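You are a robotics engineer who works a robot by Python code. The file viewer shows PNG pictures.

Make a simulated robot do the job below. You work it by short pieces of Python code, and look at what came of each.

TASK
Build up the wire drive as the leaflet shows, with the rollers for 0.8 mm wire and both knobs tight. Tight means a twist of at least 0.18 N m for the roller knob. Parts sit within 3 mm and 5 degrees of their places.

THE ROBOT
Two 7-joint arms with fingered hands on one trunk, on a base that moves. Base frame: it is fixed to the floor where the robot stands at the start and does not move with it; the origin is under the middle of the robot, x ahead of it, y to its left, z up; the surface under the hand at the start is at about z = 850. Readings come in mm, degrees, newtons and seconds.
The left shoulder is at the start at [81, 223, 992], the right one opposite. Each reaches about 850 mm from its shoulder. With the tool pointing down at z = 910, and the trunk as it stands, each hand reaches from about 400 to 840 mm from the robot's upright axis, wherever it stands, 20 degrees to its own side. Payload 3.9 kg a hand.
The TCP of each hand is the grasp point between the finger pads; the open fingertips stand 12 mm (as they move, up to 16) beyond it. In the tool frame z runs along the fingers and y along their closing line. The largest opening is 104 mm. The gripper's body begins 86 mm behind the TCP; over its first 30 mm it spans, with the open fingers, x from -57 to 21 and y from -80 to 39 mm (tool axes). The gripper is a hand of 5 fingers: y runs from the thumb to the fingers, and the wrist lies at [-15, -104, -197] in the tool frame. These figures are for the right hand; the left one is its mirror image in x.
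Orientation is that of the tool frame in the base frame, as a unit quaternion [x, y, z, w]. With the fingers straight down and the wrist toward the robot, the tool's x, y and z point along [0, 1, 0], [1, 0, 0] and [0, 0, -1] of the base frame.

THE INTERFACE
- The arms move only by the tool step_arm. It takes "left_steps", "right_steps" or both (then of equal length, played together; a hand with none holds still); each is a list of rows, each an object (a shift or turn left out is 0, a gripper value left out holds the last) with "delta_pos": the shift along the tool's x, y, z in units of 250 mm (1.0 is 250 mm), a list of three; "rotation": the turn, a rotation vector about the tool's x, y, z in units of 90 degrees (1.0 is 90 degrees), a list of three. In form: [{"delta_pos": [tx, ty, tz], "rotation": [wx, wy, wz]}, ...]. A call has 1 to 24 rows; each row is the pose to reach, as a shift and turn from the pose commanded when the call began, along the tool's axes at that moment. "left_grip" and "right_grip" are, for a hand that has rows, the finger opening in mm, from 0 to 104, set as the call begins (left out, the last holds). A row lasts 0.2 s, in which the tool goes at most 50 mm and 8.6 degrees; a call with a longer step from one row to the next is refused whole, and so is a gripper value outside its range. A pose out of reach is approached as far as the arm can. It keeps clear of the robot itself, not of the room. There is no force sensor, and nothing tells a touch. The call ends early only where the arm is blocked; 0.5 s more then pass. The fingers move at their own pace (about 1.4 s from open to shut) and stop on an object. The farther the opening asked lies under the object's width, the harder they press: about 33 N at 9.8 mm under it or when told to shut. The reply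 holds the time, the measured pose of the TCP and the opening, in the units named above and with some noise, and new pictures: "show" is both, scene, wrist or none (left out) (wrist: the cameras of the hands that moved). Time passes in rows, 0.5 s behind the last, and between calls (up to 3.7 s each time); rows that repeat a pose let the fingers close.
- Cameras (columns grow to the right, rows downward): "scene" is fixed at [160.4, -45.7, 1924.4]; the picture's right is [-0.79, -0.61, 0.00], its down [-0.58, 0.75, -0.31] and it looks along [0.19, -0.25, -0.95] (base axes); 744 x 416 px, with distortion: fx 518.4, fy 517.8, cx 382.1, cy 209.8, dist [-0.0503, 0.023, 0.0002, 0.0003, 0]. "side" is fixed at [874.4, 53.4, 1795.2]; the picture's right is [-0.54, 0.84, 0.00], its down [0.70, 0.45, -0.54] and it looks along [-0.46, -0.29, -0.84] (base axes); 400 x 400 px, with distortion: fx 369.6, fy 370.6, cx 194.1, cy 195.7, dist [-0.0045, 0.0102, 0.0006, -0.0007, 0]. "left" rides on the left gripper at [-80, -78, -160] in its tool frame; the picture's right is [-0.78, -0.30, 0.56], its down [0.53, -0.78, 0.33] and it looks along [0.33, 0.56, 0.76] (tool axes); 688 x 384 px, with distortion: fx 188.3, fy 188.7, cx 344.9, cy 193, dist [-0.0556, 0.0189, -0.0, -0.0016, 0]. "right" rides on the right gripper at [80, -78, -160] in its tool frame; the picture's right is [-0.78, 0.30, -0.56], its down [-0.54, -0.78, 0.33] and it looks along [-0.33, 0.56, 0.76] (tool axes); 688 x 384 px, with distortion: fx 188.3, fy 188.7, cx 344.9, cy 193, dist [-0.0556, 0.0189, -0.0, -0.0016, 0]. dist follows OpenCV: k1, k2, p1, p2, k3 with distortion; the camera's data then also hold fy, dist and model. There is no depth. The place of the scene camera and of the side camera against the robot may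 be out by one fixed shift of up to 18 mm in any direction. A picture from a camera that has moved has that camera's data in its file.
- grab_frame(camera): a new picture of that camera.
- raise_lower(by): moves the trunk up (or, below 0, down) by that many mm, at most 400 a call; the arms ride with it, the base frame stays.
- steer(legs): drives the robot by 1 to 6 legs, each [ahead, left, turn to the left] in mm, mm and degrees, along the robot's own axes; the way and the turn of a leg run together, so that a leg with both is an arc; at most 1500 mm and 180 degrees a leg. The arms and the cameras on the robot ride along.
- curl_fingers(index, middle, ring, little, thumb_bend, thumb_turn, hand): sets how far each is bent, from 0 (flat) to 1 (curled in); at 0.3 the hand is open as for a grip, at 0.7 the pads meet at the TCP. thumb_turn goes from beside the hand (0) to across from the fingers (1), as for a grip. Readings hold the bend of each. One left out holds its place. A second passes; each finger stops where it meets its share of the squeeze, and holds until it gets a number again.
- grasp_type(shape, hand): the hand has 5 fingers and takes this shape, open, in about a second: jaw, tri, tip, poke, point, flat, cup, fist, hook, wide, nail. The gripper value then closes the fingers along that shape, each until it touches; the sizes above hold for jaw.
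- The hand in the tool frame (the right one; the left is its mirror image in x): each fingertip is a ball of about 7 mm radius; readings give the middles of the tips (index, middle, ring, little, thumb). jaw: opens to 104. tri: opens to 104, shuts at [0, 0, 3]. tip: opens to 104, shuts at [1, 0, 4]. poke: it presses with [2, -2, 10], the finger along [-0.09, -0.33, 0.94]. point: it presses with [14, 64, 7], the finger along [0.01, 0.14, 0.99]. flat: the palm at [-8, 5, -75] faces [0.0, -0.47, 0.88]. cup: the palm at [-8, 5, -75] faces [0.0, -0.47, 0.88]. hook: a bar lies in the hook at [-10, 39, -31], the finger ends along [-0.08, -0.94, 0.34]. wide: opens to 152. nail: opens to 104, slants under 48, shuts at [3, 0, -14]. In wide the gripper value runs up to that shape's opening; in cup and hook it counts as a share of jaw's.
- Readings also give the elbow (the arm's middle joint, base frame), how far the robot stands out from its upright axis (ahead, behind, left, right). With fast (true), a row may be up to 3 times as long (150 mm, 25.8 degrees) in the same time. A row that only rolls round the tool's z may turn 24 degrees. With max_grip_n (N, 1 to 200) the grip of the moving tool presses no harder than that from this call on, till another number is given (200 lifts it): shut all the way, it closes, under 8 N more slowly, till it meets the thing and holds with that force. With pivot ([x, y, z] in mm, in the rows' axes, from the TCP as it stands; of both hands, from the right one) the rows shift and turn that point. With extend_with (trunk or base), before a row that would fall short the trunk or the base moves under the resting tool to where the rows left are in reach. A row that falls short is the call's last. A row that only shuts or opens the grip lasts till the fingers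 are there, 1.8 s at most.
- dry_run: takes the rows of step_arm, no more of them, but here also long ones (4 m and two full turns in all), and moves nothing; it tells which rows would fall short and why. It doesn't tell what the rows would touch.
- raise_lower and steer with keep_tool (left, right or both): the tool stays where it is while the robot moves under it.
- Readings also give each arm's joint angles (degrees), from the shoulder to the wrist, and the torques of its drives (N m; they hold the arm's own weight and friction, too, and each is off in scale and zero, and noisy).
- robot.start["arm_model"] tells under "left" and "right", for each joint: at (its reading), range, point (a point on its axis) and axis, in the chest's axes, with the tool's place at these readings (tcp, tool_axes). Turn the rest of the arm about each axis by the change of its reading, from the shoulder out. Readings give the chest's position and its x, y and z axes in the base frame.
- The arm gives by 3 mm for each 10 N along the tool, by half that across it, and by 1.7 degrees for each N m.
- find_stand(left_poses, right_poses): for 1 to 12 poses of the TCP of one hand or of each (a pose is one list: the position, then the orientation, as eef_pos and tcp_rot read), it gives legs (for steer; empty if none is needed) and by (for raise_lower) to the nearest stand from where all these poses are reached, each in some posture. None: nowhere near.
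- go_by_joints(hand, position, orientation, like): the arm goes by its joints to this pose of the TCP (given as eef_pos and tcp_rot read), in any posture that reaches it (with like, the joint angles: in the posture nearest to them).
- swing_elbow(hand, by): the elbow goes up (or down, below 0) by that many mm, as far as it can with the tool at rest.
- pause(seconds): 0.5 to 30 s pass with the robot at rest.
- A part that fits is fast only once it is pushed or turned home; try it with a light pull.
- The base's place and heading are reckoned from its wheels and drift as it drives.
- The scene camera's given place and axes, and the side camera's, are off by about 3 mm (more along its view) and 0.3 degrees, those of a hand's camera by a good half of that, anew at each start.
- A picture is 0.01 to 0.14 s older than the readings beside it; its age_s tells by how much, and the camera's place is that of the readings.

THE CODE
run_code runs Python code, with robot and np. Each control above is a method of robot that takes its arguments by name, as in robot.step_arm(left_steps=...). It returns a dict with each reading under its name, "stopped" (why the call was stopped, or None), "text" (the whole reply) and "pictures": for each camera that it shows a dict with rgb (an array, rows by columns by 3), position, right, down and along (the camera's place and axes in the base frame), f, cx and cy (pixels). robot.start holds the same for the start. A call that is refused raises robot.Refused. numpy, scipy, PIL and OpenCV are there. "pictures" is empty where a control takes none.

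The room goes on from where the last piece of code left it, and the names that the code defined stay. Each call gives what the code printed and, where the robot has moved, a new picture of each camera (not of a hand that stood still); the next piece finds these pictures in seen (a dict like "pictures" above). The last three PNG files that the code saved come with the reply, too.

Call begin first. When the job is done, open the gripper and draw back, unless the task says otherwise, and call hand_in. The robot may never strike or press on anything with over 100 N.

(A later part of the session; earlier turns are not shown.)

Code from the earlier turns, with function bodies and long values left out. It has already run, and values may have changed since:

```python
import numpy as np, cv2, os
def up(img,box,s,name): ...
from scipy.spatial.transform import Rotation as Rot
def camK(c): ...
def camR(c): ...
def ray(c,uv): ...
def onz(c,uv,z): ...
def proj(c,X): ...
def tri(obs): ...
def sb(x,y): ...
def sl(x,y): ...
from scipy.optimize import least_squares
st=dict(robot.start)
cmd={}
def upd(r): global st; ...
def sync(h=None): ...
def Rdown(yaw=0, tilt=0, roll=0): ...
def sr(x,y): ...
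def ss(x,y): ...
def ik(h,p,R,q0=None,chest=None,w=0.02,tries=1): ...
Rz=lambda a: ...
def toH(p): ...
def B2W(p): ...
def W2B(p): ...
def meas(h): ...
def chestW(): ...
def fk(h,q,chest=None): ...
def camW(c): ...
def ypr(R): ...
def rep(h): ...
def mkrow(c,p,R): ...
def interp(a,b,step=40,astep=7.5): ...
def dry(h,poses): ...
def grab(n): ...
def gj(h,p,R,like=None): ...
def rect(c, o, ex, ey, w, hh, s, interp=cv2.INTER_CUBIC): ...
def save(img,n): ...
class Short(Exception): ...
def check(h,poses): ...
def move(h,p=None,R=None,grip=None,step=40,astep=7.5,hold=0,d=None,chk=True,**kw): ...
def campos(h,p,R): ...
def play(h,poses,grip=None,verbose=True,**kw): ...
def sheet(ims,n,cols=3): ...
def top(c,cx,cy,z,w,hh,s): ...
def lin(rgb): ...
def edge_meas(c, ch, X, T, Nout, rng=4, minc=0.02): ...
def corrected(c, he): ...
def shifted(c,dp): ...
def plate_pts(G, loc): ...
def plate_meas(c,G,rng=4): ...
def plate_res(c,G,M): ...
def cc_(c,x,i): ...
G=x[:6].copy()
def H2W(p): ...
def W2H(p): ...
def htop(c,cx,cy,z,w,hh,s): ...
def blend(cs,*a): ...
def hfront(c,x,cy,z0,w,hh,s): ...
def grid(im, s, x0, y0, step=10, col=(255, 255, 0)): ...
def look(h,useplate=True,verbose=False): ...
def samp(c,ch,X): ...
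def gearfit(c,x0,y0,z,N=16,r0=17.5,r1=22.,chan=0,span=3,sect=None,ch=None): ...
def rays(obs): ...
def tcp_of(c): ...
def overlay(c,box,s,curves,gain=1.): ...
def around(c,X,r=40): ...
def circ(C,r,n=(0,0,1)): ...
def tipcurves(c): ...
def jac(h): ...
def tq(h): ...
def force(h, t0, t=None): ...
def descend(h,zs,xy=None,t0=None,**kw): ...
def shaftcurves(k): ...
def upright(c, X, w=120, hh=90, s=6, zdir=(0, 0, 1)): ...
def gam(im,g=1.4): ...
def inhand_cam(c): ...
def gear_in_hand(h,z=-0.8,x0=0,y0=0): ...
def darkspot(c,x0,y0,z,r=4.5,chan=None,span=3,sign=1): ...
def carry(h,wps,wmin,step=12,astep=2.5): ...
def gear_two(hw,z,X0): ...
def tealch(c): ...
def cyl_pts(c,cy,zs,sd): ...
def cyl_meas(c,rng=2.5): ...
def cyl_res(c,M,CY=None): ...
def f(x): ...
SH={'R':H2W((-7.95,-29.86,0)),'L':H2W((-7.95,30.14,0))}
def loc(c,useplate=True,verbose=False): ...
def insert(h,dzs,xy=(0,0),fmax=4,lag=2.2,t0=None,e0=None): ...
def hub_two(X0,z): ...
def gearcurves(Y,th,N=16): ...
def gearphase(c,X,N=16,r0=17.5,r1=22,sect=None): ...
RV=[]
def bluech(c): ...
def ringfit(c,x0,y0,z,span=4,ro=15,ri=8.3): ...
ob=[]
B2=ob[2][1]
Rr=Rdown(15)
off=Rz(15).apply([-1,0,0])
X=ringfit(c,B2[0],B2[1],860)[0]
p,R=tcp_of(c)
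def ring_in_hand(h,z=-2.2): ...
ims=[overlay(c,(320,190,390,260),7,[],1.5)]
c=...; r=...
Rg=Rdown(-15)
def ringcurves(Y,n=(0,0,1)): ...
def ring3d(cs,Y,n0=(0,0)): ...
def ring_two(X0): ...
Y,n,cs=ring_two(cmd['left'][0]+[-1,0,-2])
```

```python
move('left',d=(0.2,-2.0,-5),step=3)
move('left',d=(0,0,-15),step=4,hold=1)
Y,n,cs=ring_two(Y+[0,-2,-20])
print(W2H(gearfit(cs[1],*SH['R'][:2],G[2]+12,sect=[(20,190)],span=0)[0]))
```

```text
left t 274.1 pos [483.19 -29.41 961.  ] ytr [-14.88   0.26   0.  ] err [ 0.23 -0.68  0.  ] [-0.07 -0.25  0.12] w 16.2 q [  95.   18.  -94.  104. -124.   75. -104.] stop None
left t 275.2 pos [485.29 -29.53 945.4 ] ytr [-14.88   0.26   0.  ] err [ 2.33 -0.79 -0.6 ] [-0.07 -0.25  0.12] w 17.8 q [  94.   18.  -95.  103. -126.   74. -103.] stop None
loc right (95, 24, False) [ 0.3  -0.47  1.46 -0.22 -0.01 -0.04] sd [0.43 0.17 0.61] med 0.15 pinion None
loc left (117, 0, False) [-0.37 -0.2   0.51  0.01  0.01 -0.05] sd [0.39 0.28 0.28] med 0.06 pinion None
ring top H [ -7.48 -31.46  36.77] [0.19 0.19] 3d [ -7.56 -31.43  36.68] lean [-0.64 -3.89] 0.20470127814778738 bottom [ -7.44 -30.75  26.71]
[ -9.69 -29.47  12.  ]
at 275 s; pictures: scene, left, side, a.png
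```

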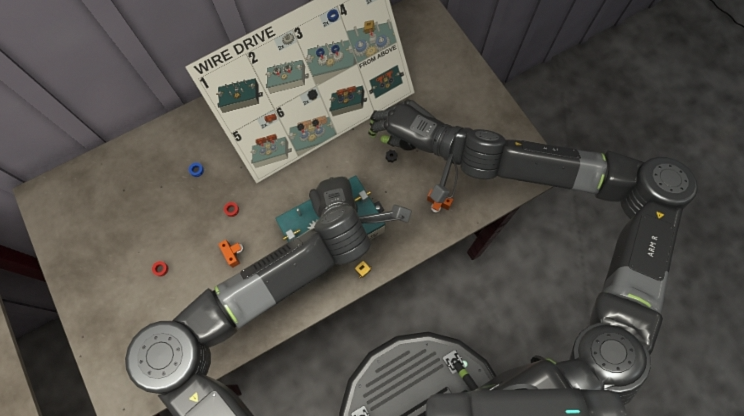

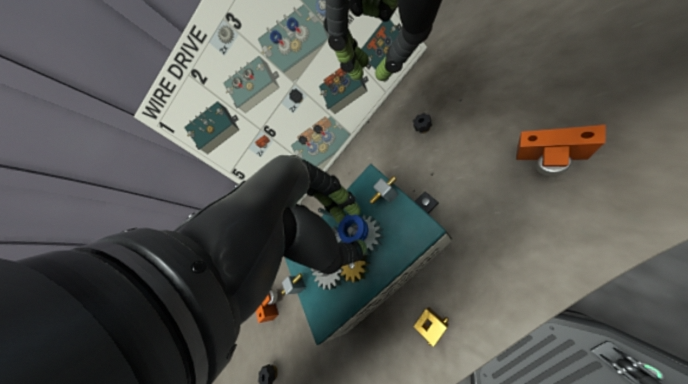

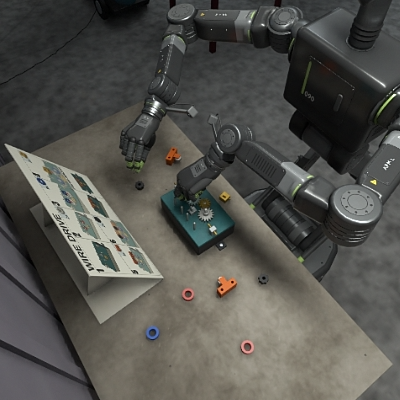

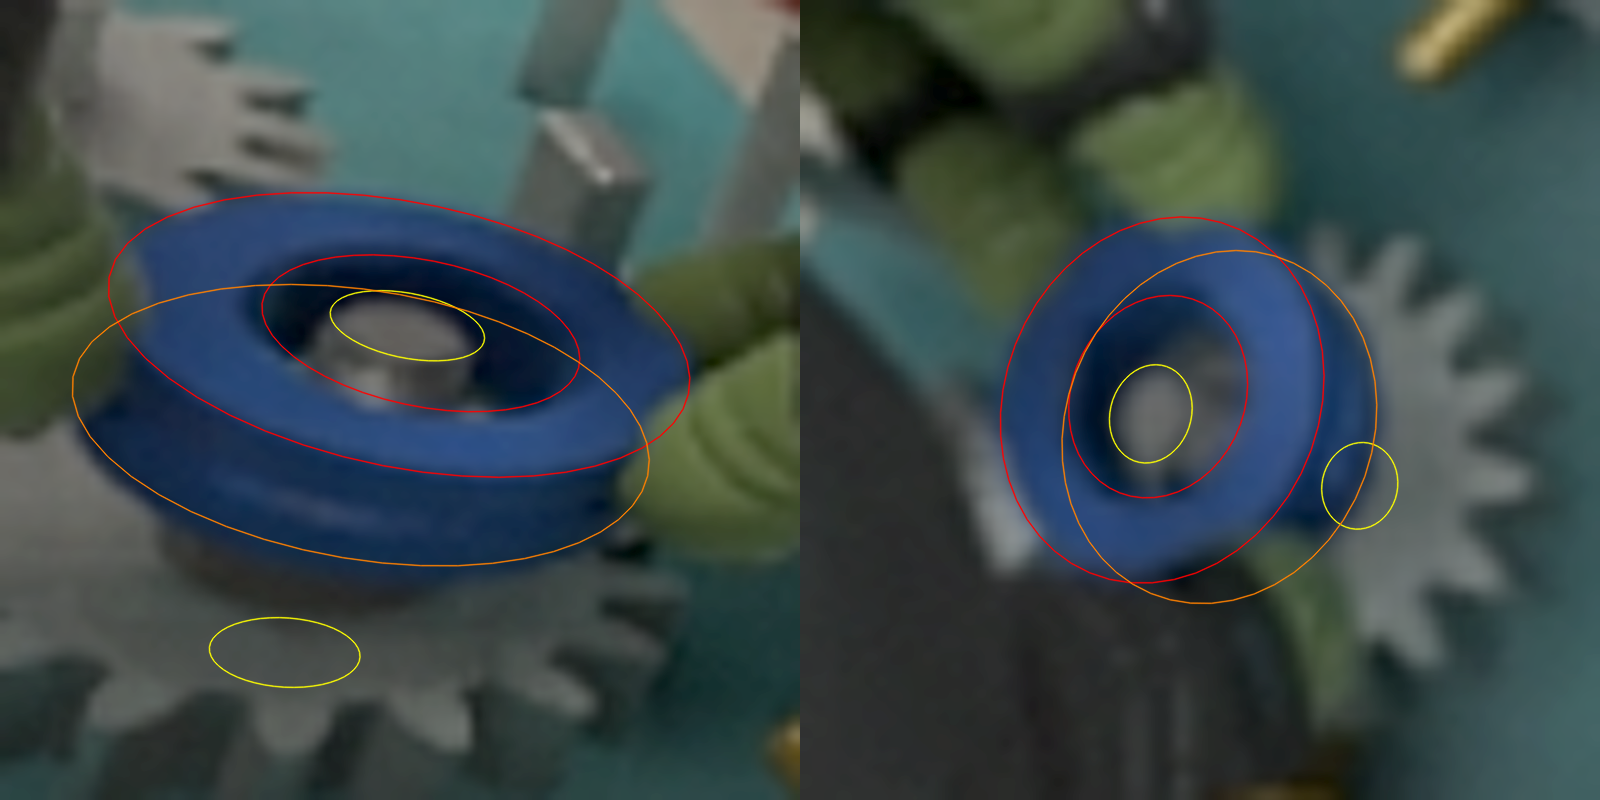

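```python
ok,t0,e0=insert('left',[1,1,1.5,1.5,1.5,1.5,2,2],xy=(-.9,1.0),fmax=3)
print(ring_in_hand('left')[0])
Y,n,cs=ring_two(H2W((-8,-30,W2H(cmd['left'][0])[2]-1)))
```

```text
H z 36.8 err [ 2.32 -1.95  1.  ] F [0. 0. 0.] w 17.8
H z 35.8 err [ 2.49 -2.09  2.  ] F [-0.17  0.15  0.02] w 17.8
H z 34.3 err [-0.06 -0.87  1.2 ] F [-0.15  0.14 -0.44] w 17.8
H z 32.8 err [ 1.59 -1.49  0.5 ] F [ 0.07  0.22 -0.18] w 17.8
H z 31.3 err [ 1.74 -1.32  0.  ] F [-1.03  0.9  -0.09] w 17.8
H z 29.8 err [2.34 0.65 0.1 ] F [ 0.27  0.22 -0.34] w 17.8
H z 27.8 err [ 2.24 -0.68  0.3 ] F [-1.45  0.87  0.95] w 17.8
H z 25.8 err [ 1.77 -0.34  0.2 ] F [-1.09  0.95  0.72] w 19.4
(array([-1.09,  1.3 , -2.2 ]), array([-0.05,  0.4 ]), 98, np.float64(0.223342336011532))
loc right (90, 36, False) [ 0.66 -0.88  0.86 -0.06 -0.01  0.01] sd [0.34 0.2  0.47] med 0.15 pinion None
loc left (115, 0, False) [-0.92  0.19  1.66  0.05 -0.   -0.06] sd [0.44 0.33 0.32] med 0.08 pinion None
ring top H [ -8.55 -29.11  25.17] [0.2 0.2] 3d [ -8.59 -29.17  25.26] lean [-0.53 -3.16] 0.20380195213643204 bottom [ -8.49 -28.62  15.28]
at 280 s; pictures: scene, left, side, a.png
```

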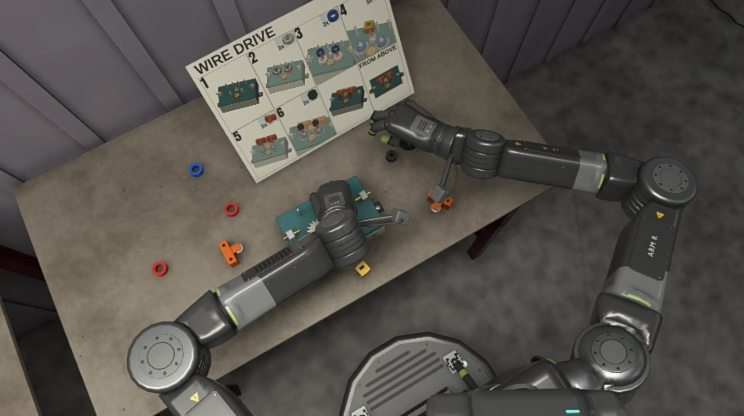

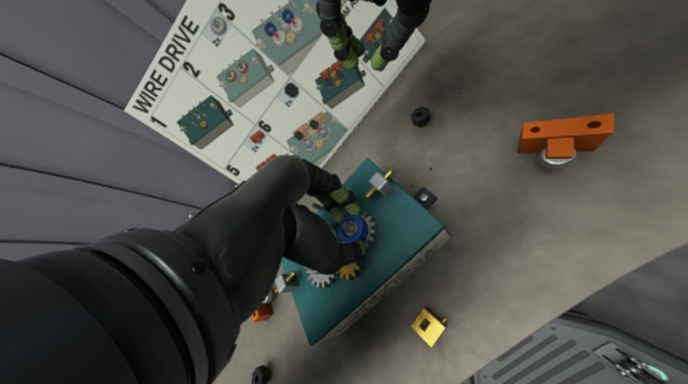

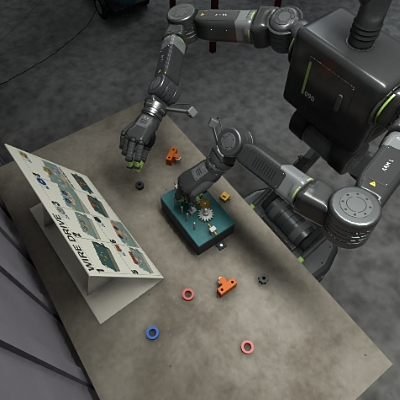

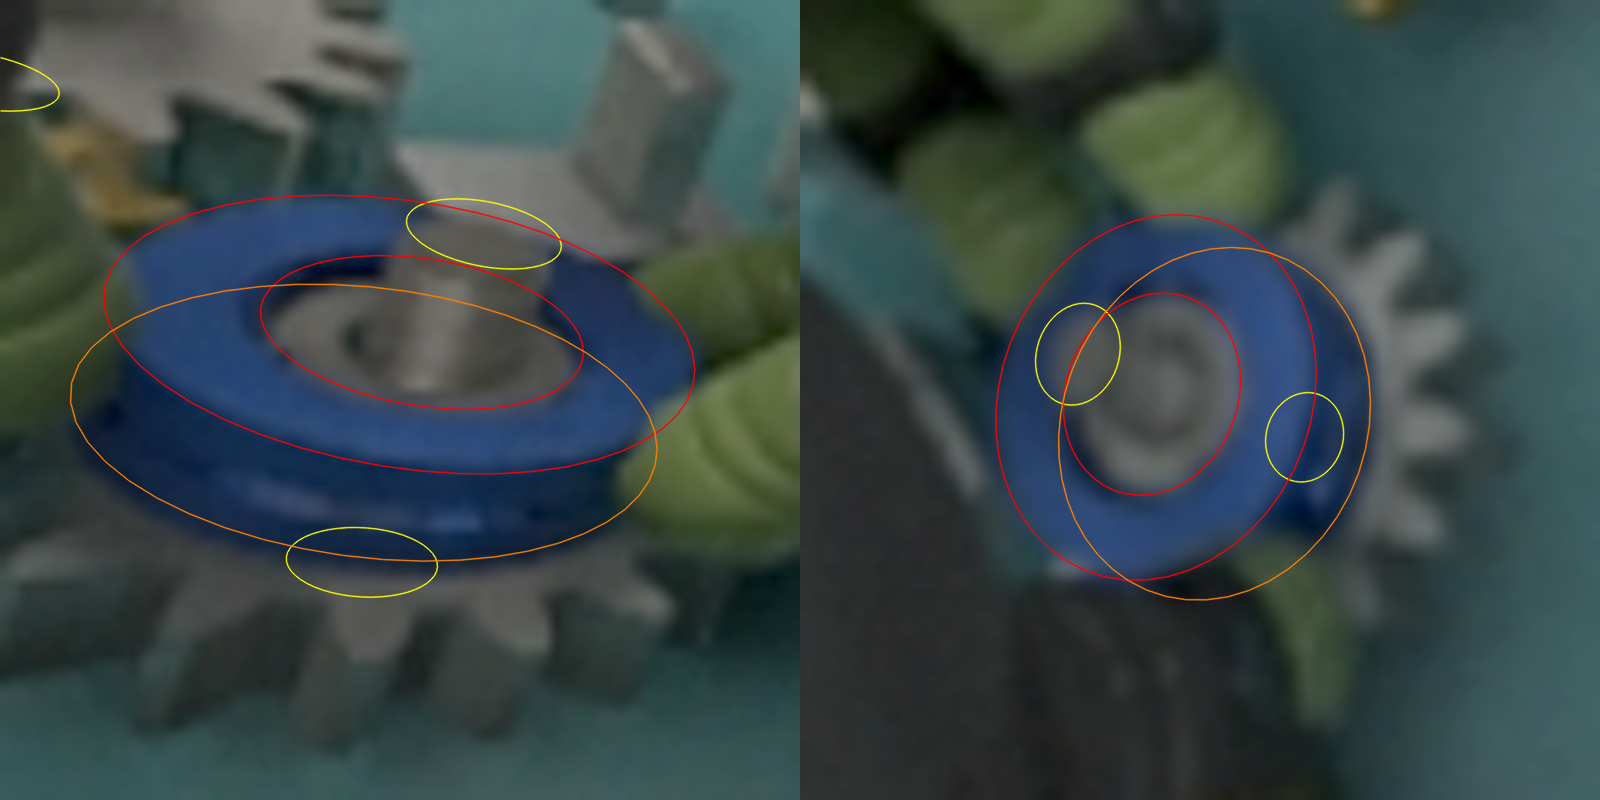

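```python
ok,t0,e0=insert('left',[.5,.7,1,1],xy=(.1,-.3),fmax=2.5)
move('left',grip=36,hold=5)
move('left',d=(0,0,14),step=4)
move('left',d=(0,10,45),step=10,hold=1)
Y,n,cs=ring_two(H2W((-8,-30,22.5)))
```

```text
H z 25.3 err [ 1.78 -0.31  0.4 ] F [0. 0. 0.] w 19.4
H z 24.6 err [0.94 0.42 0.1 ] F [-0.97  0.58  0.39] w 19.3
H z 23.6 err [0.86 0.61 1.1 ] F [-0.56  0.71 -1.96] w 18.8
H z 22.6 err [0.83 0.16 2.3 ] F [-0.92  2.21 -4.45] w 18.2
contact
left t 284.2 pos [483.81 -27.22 931.2 ] ytr [-14.88  -0.05   0.15] err [1.64 0.82 0.4 ] [0.16 0.01 0.12] w 36.9 q [  92.   18.  -96.  103. -128.   73. -102.] stop None
left t 285.4 pos [482.5  -26.67 946.3 ] ytr [-14.88   0.05   0.1 ] err [0.34 1.36 1.5 ] [ 0.09 -0.08  0.12] w 36.9 q [  94.   18.  -95.  104. -126.   74. -103.] stop None
left t 286.8 pos [483.74 -16.   989.1 ] ytr [-14.88   0.05   0.1 ] err [ 1.58  2.03 -0.7 ] [ 0.09 -0.08  0.12] w 36.9 q [  98.   20.  -92.  105. -120.   77. -106.] stop None
loc right (113, 80, True) [ 0.74 -0.5   1.4  -0.2   0.02  0.03] sd [0.25 0.14 0.38] med 0.13 pinion -0.6
loc left (119, 80, True) [-0.52  0.19  0.99  0.05  0.01 -0.04] sd [0.36 0.36 0.28] med 0.1 pinion 0.1
ring top H [ -8.64 -29.27  23.95] [0.09 0.09] 3d [ -8.73 -29.35  24.21] lean [-1.11 -1.16] 0.1614871851694075 bottom [ -8.54 -29.15  14.21]
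at 287 s; pictures: scene, left, side, a.png
```

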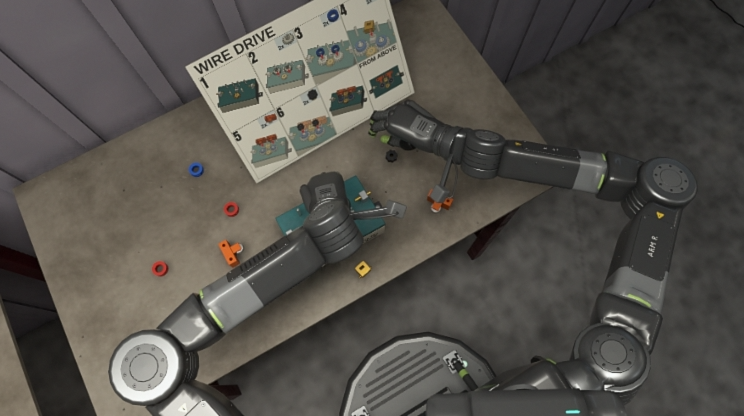

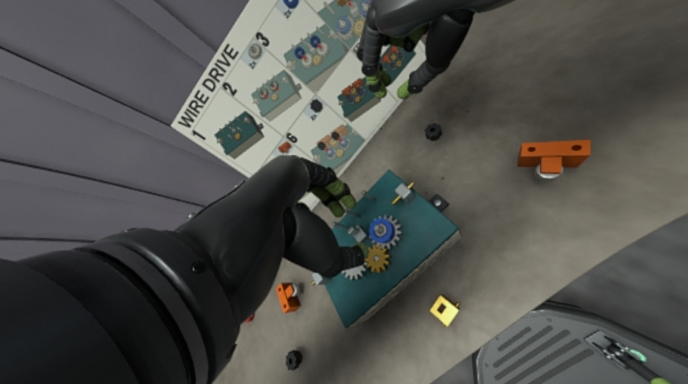

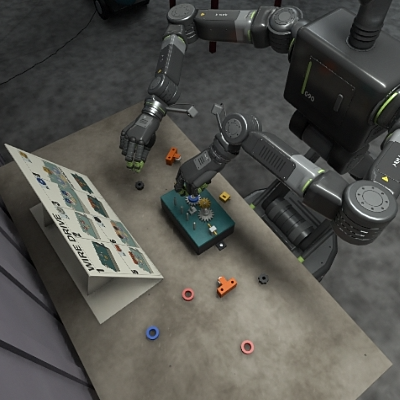

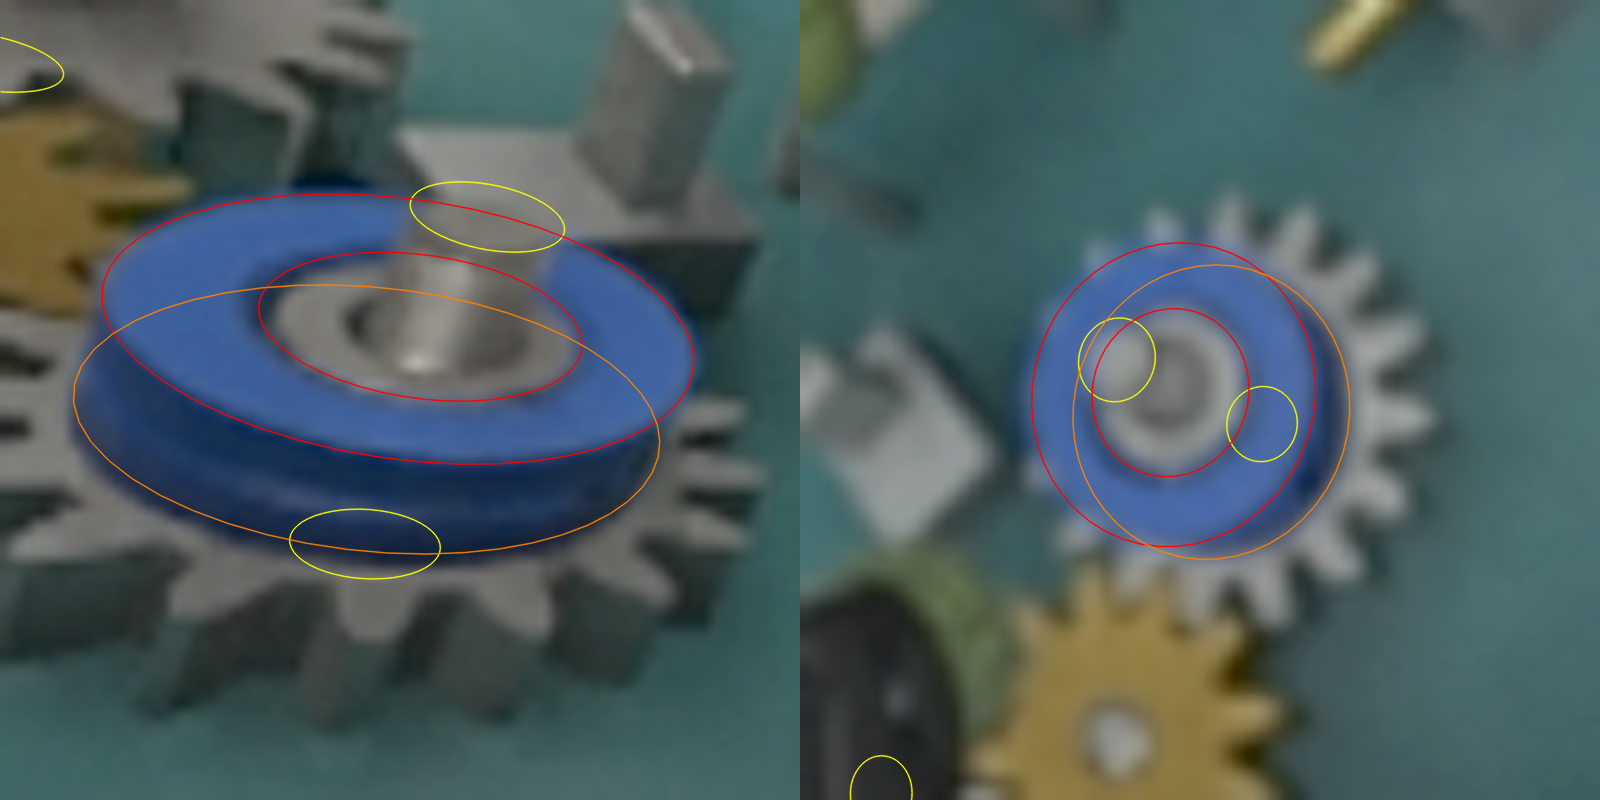

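```python
move('right',(500,-230,1100),Rdown(15,15))
move('left',(580,220,1080),Rdown(10),grip=44)
r=upd(robot.raise_lower(by=-80));print(r['stopped'],st['chest position'],st['trunk travel left (down, up)']);sync();rep('left');rep('right')
for R in(Rdown(10),Rdown(20)):
    print(ik('left',np.array((761,202,862)),R),check('left',[((700,230,950),R),((761,202,900),R),((761,202,861),R)]))
```

```text
right t 288.7 pos [ 502.22 -230.75 1100.1 ] ytr [15.28 14.97  0.1 ] err [ 2.22 -0.75  0.1 ] [0.09 0.06 0.28] w 10.2 q [ 98.  67. -76. 119.  68. -65.  43.] stop None
left t 291.2 pos [ 581.34  219.87 1077.3 ] ytr [10.05 -0.09  0.07] err [ 1.34 -0.13 -2.7 ] [0.06 0.1  0.05] w 42.8 q [ 106.   42.  -89.   92. -112.   81. -119.] stop None
None [-8.0, -44.6, 1084.7] [-199.0, 193.0]
left t 292.7 pos [ 579.96  220.06 1002.7 ] ytr [10.12 -0.    0.  ] err [0. 0. 0.] [0. 0. 0.] w 42.8 q [ 104.   44.  -78.   98. -116.   89. -119.] stop None
right t 292.7 pos [ 498.6  -227.48 1022.4 ] ytr [15.35 15.23  0.03] err [0. 0. 0.] [0. 0. 0.] w 10.2 q [ 76.  62. -41. 125.  64. -80.  39.] stop None
(array([  97.86,   14.06,  -97.39,   36.9 , -106.88,   55.55, -140.  ]), np.float64(0.059646234762124946), np.float64(32.003847601813305)) (True, 'every row is in reach')
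(array([  98.16,   11.1 ,  -98.97,   34.36, -110.48,   59.67, -128.82]), np.float64(0.05419171952499379), np.float64(32.364021213071595)) (True, 'every row is in reach')
at 293 s; pictures: scene, right, left, side
```

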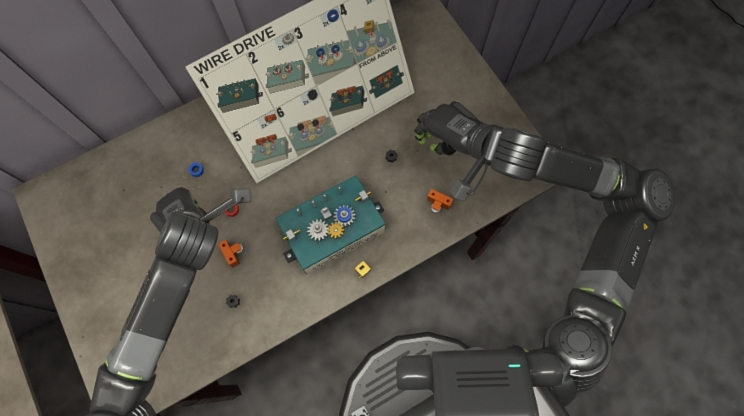

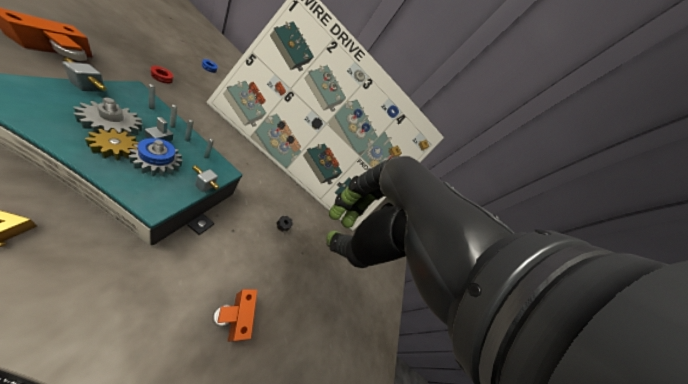

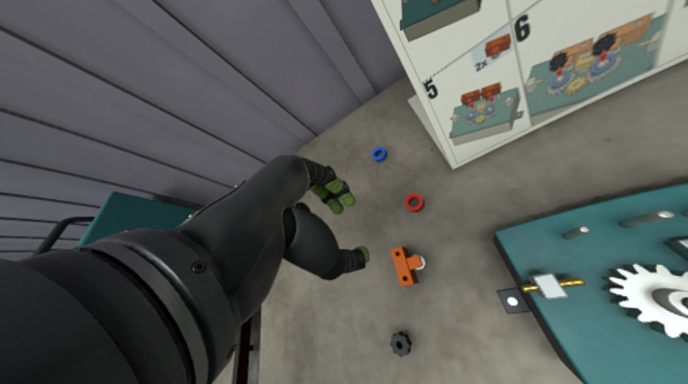

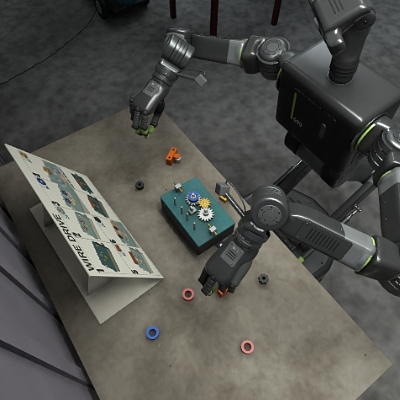

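```python
Rr=Rdown(3);off=Rz(3).apply([-.8,0,0])
move('left',(730,225,930),Rr,hold=1)
c0=look('left',False)
move('left',(759,203,885),Rr,step=15,hold=1)
c=look('left',False);X=ringfit(c,761,202,861,span=6)[0];p,R=tcp_of(c);print(ringfit(c0,761,202,861,span=6),X,p)
move('left',d=(X[0]+off[0]-p[0],X[1]+off[1]-p[1],-14),step=6,hold=1)
c=look('left',False);X=ringfit(c,X[0],X[1],861,span=2)[0];p,R=tcp_of(c);print(X,p)
move('left',d=(X[0]+off[0]-p[0],X[1]+off[1]-p[1],-2),step=6)
def touch(h,z0,zmin,dz=1,thr=2.5):
    # go down until the tips touch; returns commanded z at the touch
    ts=[];es=[]
    for z in (z0+1,z0):
        p=cmd[h][0].copy();p[2]=z;move(h,p,step=6,verbose=False);ts.append(tq(h));es.append(meas(h)[0][2]-z)
    t0=np.mean(ts,0);z=z0
    while z>zmin:
        z-=dz;p=cmd[h][0].copy();p[2]=z;move(h,p,step=6,verbose=False)
        F=force(h,t0);e=meas(h)[0][2]-z;print('z',round(z,1),'meas',round(z+e,1),'F',F,'dt5',(tq(h)-t0)[4:6])
        if -F[2]>thr:break
    return z
touch('left',866,859)
r,c=ring_in_hand('left',-1.2);print(r)
save(overlay(loc(c,False),(300,180,400,280),8,tipcurves(loc(c,False)),1.5),'a.png')
```

```text
left t 294.5 pos [732.03 222.99 927.6 ] ytr [ 3.08 -0.07 -0.09] err [ 2.03 -2.01 -2.4 ] [-0.1   0.06  0.08] w 42.8 q [  98.   26.  -79.   54. -116.   67. -147.] stop None
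left t 295.8 pos [760.91 200.79 881.1 ] ytr [ 3.08 -0.07 -0.09] err [ 1.91 -2.21 -3.9 ] [-0.1   0.06  0.08] w 42.8 q [  94.   16.  -80.   39. -116.   60. -151.] stop None
(array([759.54, 202.43, 861.  ]), array([ 0.27, -0.36]), 97, np.float64(0.15492715218705083)) [760.14 202.47 861.  ] [761.67 200.43 881.56]
left t 296.8 pos [759.68 203.52 867.5 ] ytr [ 3.08  0.03 -0.16] err [ 3.01 -1.47 -3.5 ] [-0.16 -0.04  0.08] w 42.8 q [  93.   17.  -80.   40. -116.   59. -150.] stop None
[759.21 201.37 861.  ] [758.82 201.8  866.96]
left t 297.3 pos [758.1  203.42 866.5 ] ytr [ 3.08  0.12 -0.23] err [ 1.84 -1.1  -2.5 ] [-0.22 -0.13  0.08] w 42.8 q [  93.   17.  -80.   41. -116.   59. -150.] stop None
z 865 meas 862.3 F [-1.31 -0.15  0.29] dt5 [0.24 0.17]
z 864 meas 862.2 F [-0.16 -0.08 -1.67] dt5 [0.05 0.19]
z 863 meas 862.9 F [-1.09 -0.23 -3.08] dt5 [0.32 0.46]
(array([ 1.73,  0.61, -1.2 ]), array([0.01, 0.03]), 83, np.float64(0.17616539084088675))
at 299 s; pictures: scene, left, side, a.png
```

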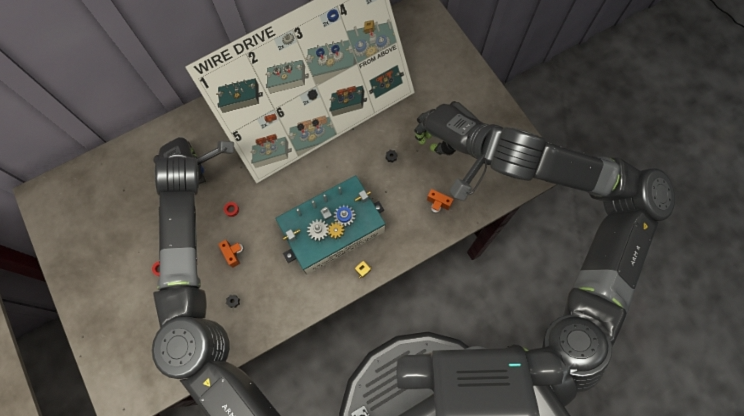

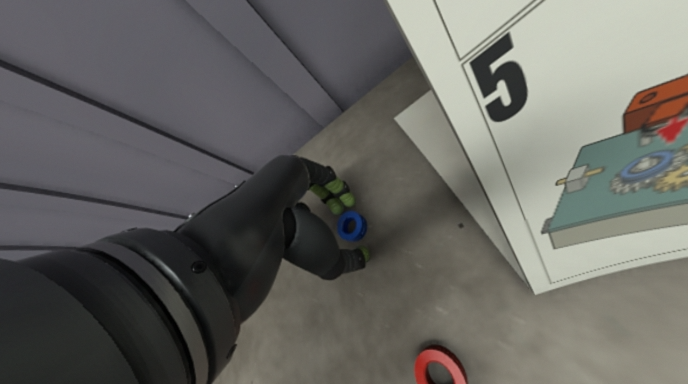

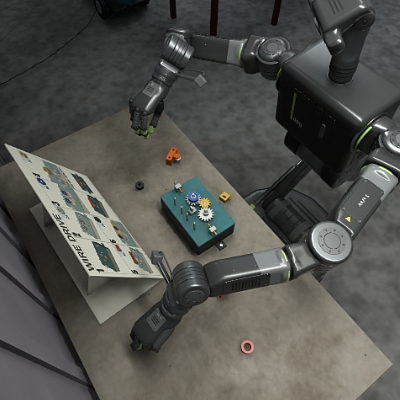

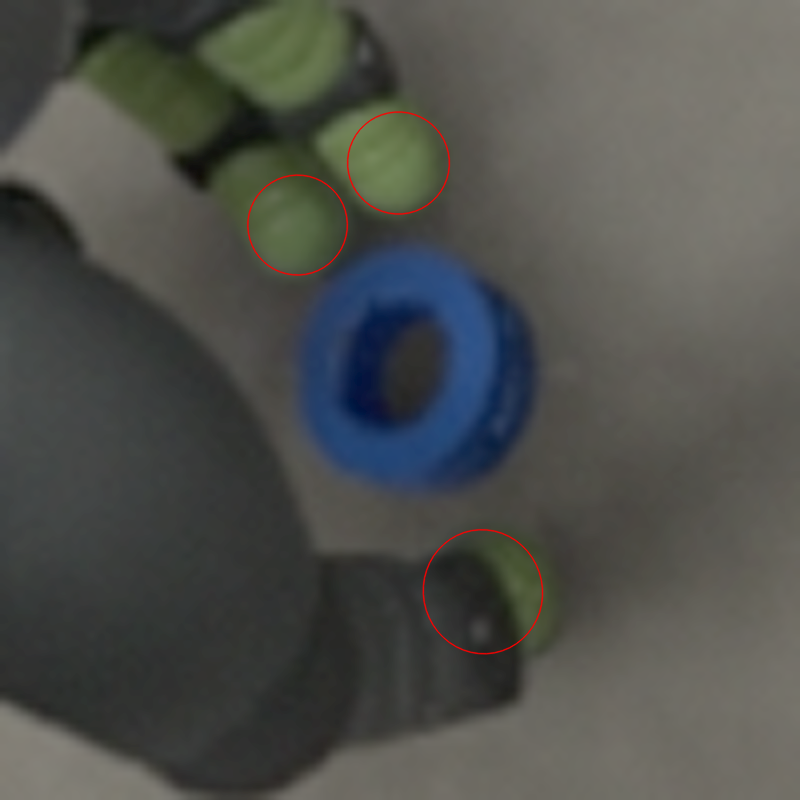

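```python
move('left',d=(1.2,.8,2.2),step=6,hold=1)
move('left',d=(0,0,-.5),step=6,hold=1)
move('left',grip=0,hold=6,max_grip_n=5)
r,c=ring_in_hand('left',-1.2);print(r,np.array(st['left_fingertips'])[[0,1,4]].ravel());ims=[overlay(c,(320,190,390,260),7,[],1.5)]
move('left',d=(0,0,4.5),step=2,hold=1)
rs=[]
for i in range(2):
    r,c=ring_in_hand('left',-1.2);rs.append(r[0]);print(st['t'],r,st['left_width'],np.array(st['left_fingertips'])[[0,1,4]].ravel());ims.append(overlay(c,(320,190,390,260),7,[],1.5))
    upd(robot.pause(seconds=2))
sheet(ims,'b.png',3)
assert st['left_width']>15 and np.linalg.norm(rs[0]-rs[1])<1
# true command = my estimate + the mean offset seen
cmd['left']=(cmd['left'][0]+[1,-1,-2],cmd['left'][1])
move('right',(575,-110,990),Rdown(30,35))
Rg=Rdown(-5)
carry('left',[((745,208,900),cmd['left'][1])],13,step=7)
carry('left',[((620,190,935),Rdown(0)),((540,140,968),Rg)],13)
print(ring_in_hand('left',-1.2)[0])
carry('left',[((SH['L'][0],SH['L'][1]+1,966),Rg)],13)
upd(robot.pause(seconds=.5))
Y,n,cs=ring_two(cmd['left'][0]+[0,0,-1])
```

```text
left t 299.8 pos [759.14 205.9  862.5 ] ytr [ 3.18 -0.07 -0.09] err [ 1.68  0.58 -2.7 ] [-0.1   0.06  0.18] w 44.9 q [  93.   17.  -80.   40. -116.   58. -151.] stop None
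left t 300.3 pos [759.34 206.19 862.5 ] ytr [ 3.18  0.03 -0.16] err [ 1.88  0.88 -2.2 ] [-0.16 -0.04  0.18] w 44.5 q [  93.   17.  -80.   40. -116.   58. -150.] stop None
left t 302.2 pos [759.17 206.34 863.  ] ytr [ 3.08  0.05 -0.32] err [ 1.71  1.02 -1.7 ] [-0.32 -0.07  0.08] w 22.3 q [  93.   17.  -80.   40. -116.   58. -151.] stop None
(array([ 0.27, -1.28, -1.2 ]), array([-0.12,  0.37]), 84, np.float64(0.15400803539563937)) [ -8.6  18.1   3.7   8.6  16.3   3.3   0.1 -20.7   2.6]
left t 303.4 pos [759.56 204.34 866.3 ] ytr [ 3.08  0.05 -0.32] err [ 2.1  -0.98 -2.9 ] [-0.32 -0.07  0.08] w 22.3 q [  93.   17.  -80.   40. -116.   59. -150.] stop None
303.4 (array([ 0.24, -1.28, -1.2 ]), array([-0.11,  0.47]), 85, np.float64(0.19336314294116816)) 22.3 [ -8.6  18.1   3.7   8.6  16.3   3.3  -1.  -20.8   3.6]
305.4 (array([ 0.2 , -1.35, -1.2 ]), array([-0.14,  0.36]), 80, np.float64(0.1469302992079088)) 22.3 [ -8.6  18.1   3.7   8.6  16.3   3.3  -1.  -20.8   3.6]
right t 308.6 pos [ 576.89 -112.15  985.7 ] ytr [29.73 34.72  0.14] err [ 1.89 -2.15 -4.3 ] [-0.02  0.31 -0.27] w 10.2 q [ 64.  48. -46. 118.  42. -52.  34.] stop None
left t 310.3 pos [745.09 209.32 900.  ] ytr [ 3.08  0.15 -0.39] err [0.09 1.32 0.  ] [-0.38 -0.17  0.08] w 21.4 q [  96.   21.  -80.   48. -116.   63. -148.] stop None
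left t 313.0 pos [619.3  189.51 933.9 ] ytr [-0.29  0.06 -0.32] err [-0.7  -0.49 -1.1 ] [-0.32 -0.06 -0.29] w 21.3 q [  98.   40.  -81.   91. -118.   76. -128.] stop None
left t 315.3 pos [539.73 142.39 967.  ] ytr [-5.44  0.04 -0.16] err [-0.27  2.39 -1.  ] [-0.16 -0.02 -0.44] w 21.3 q [ 101.   41.  -78.  108. -116.   84. -120.] stop None
(array([-0.49, -1.92, -1.2 ]), array([-0.24,  0.33]), 97, np.float64(0.19812756018082714))
left t 318.0 pos [482.67  35.11 963.8 ] ytr [-5.44  0.04 -0.16] err [ 0.41  1.85 -2.2 ] [-0.16 -0.02 -0.44] w 21.7 q [ 103.   26.  -80.  113. -118.   93. -102.] stop None
loc right (59, 74, True) [ 0.39 -0.45  1.09 -0.03  0.02  0.03] sd [0.23 0.24 0.3 ] med 0.12 pinion -0.5
loc left (108, 82, True) [-0.49  0.26  2.17  0.07  0.04 -0.09] sd [0.35 0.38 0.21] med 0.09 pinion 0.0
ring top H [-7.34 30.17 55.16] [0.04 0.04] 3d [-7.28 30.2  55.14] lean [0.53 0.36] 0.1906329915053098 bottom [-7.37 30.14 45.14]
at 318 s; pictures: scene, right, left, side, b.png, a.png
```

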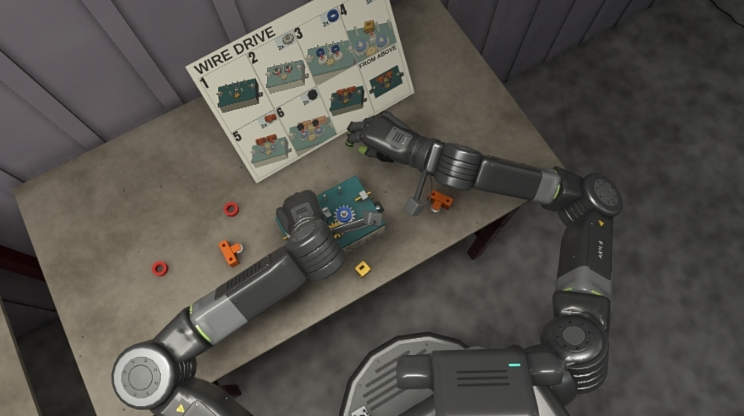

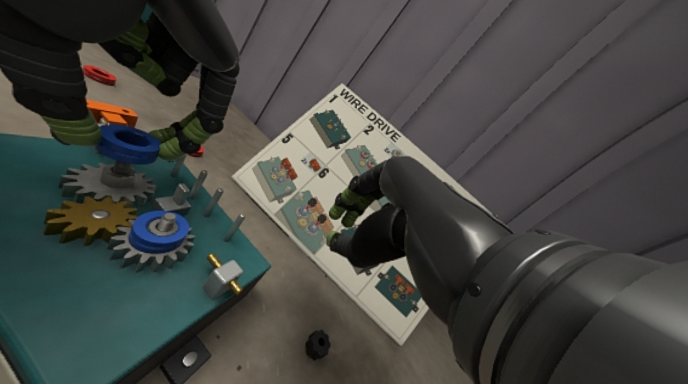

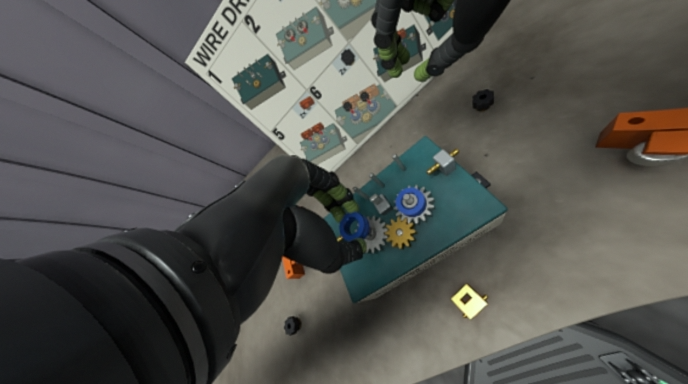

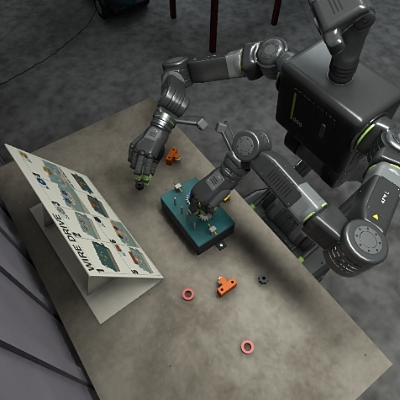

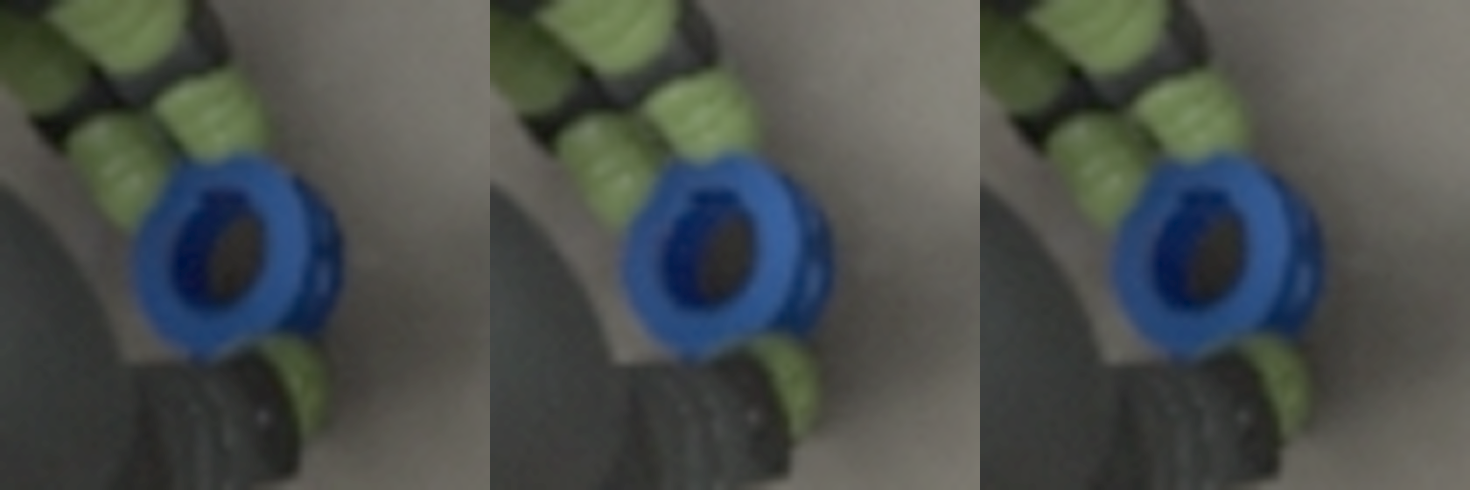

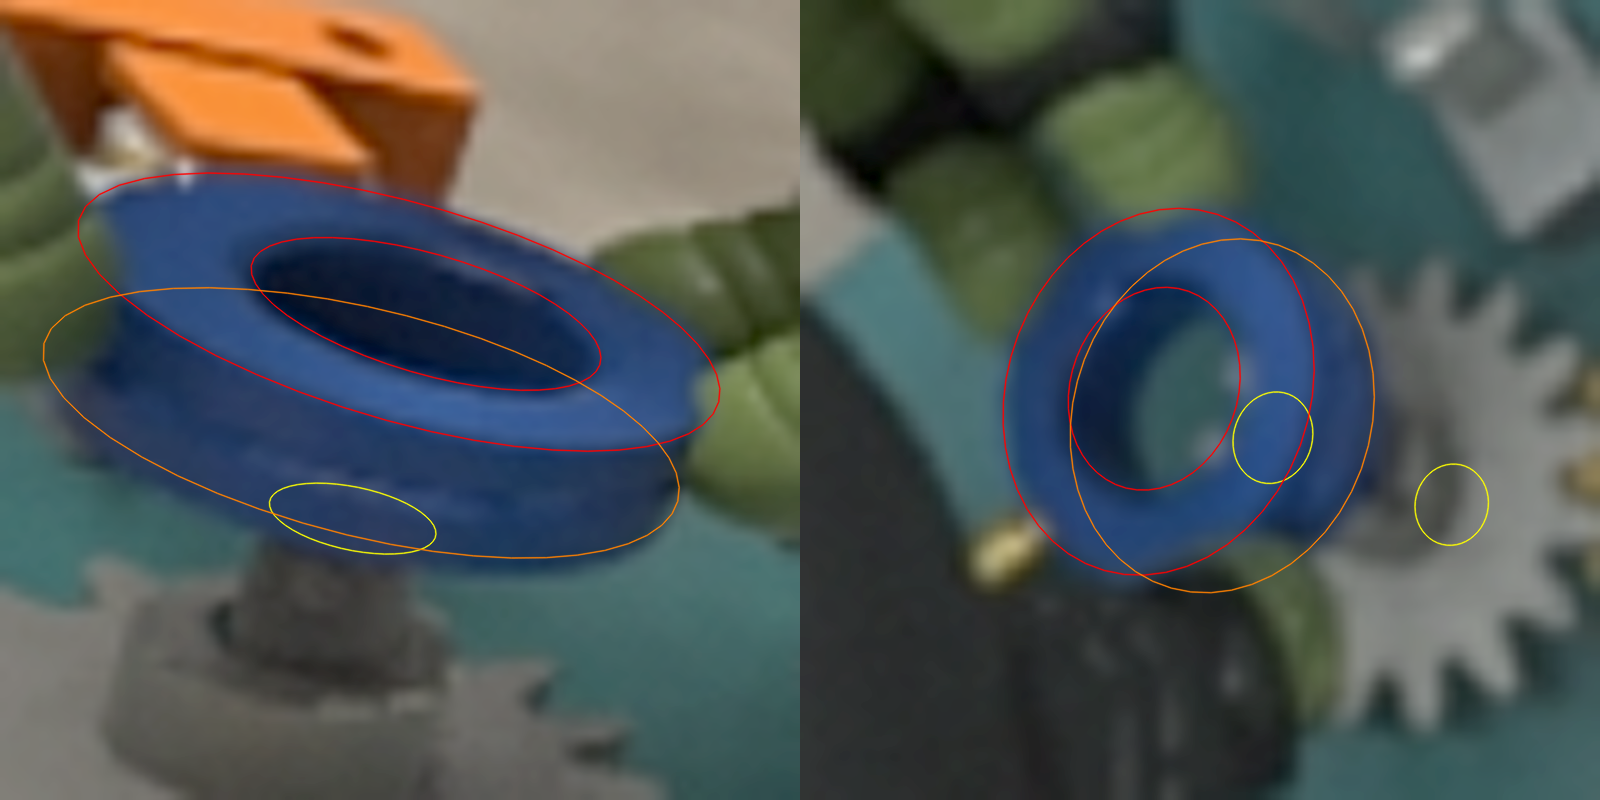

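```python
move('left',d=(-.4,.4,-5),step=3)
move('left',d=(0,0,-14),step=4,hold=1)
Y,n,cs=ring_two(Y+[0,0,-19])
```

```text
left t 319.1 pos [482.32  35.18 961.2 ] ytr [-5.44  0.04 -0.16] err [0.46 1.52 0.2 ] [-0.16 -0.02 -0.44] w 22.3 q [ 102.   26.  -80.  113. -118.   93. -101.] stop None
left t 320.3 pos [481.48  34.84 946.6 ] ytr [-5.44  0.04 -0.16] err [-0.38  1.18 -0.4 ] [-0.16 -0.02 -0.44] w 20.5 q [ 101.   26.  -81.  114. -120.   92. -101.] stop None
loc right (57, 48, True) [ 0.25 -0.68  0.93  0.12  0.01 -0.02] sd [0.24 0.31 0.34] med 0.1 pinion -0.4
loc left (101, 74, True) [-0.1   0.28  0.24  0.02 -0.01 -0.07] sd [0.28 0.29 0.19] med 0.07 pinion -0.1
ring top H [-8.47 30.22 36.39] [0.12 0.12] 3d [-8.45 30.3  36.19] lean [ 0.79 -0.42] 0.2840354639487807 bottom [-8.59 30.38 26.19]
at 320 s; pictures: scene, left, side, a.png
```

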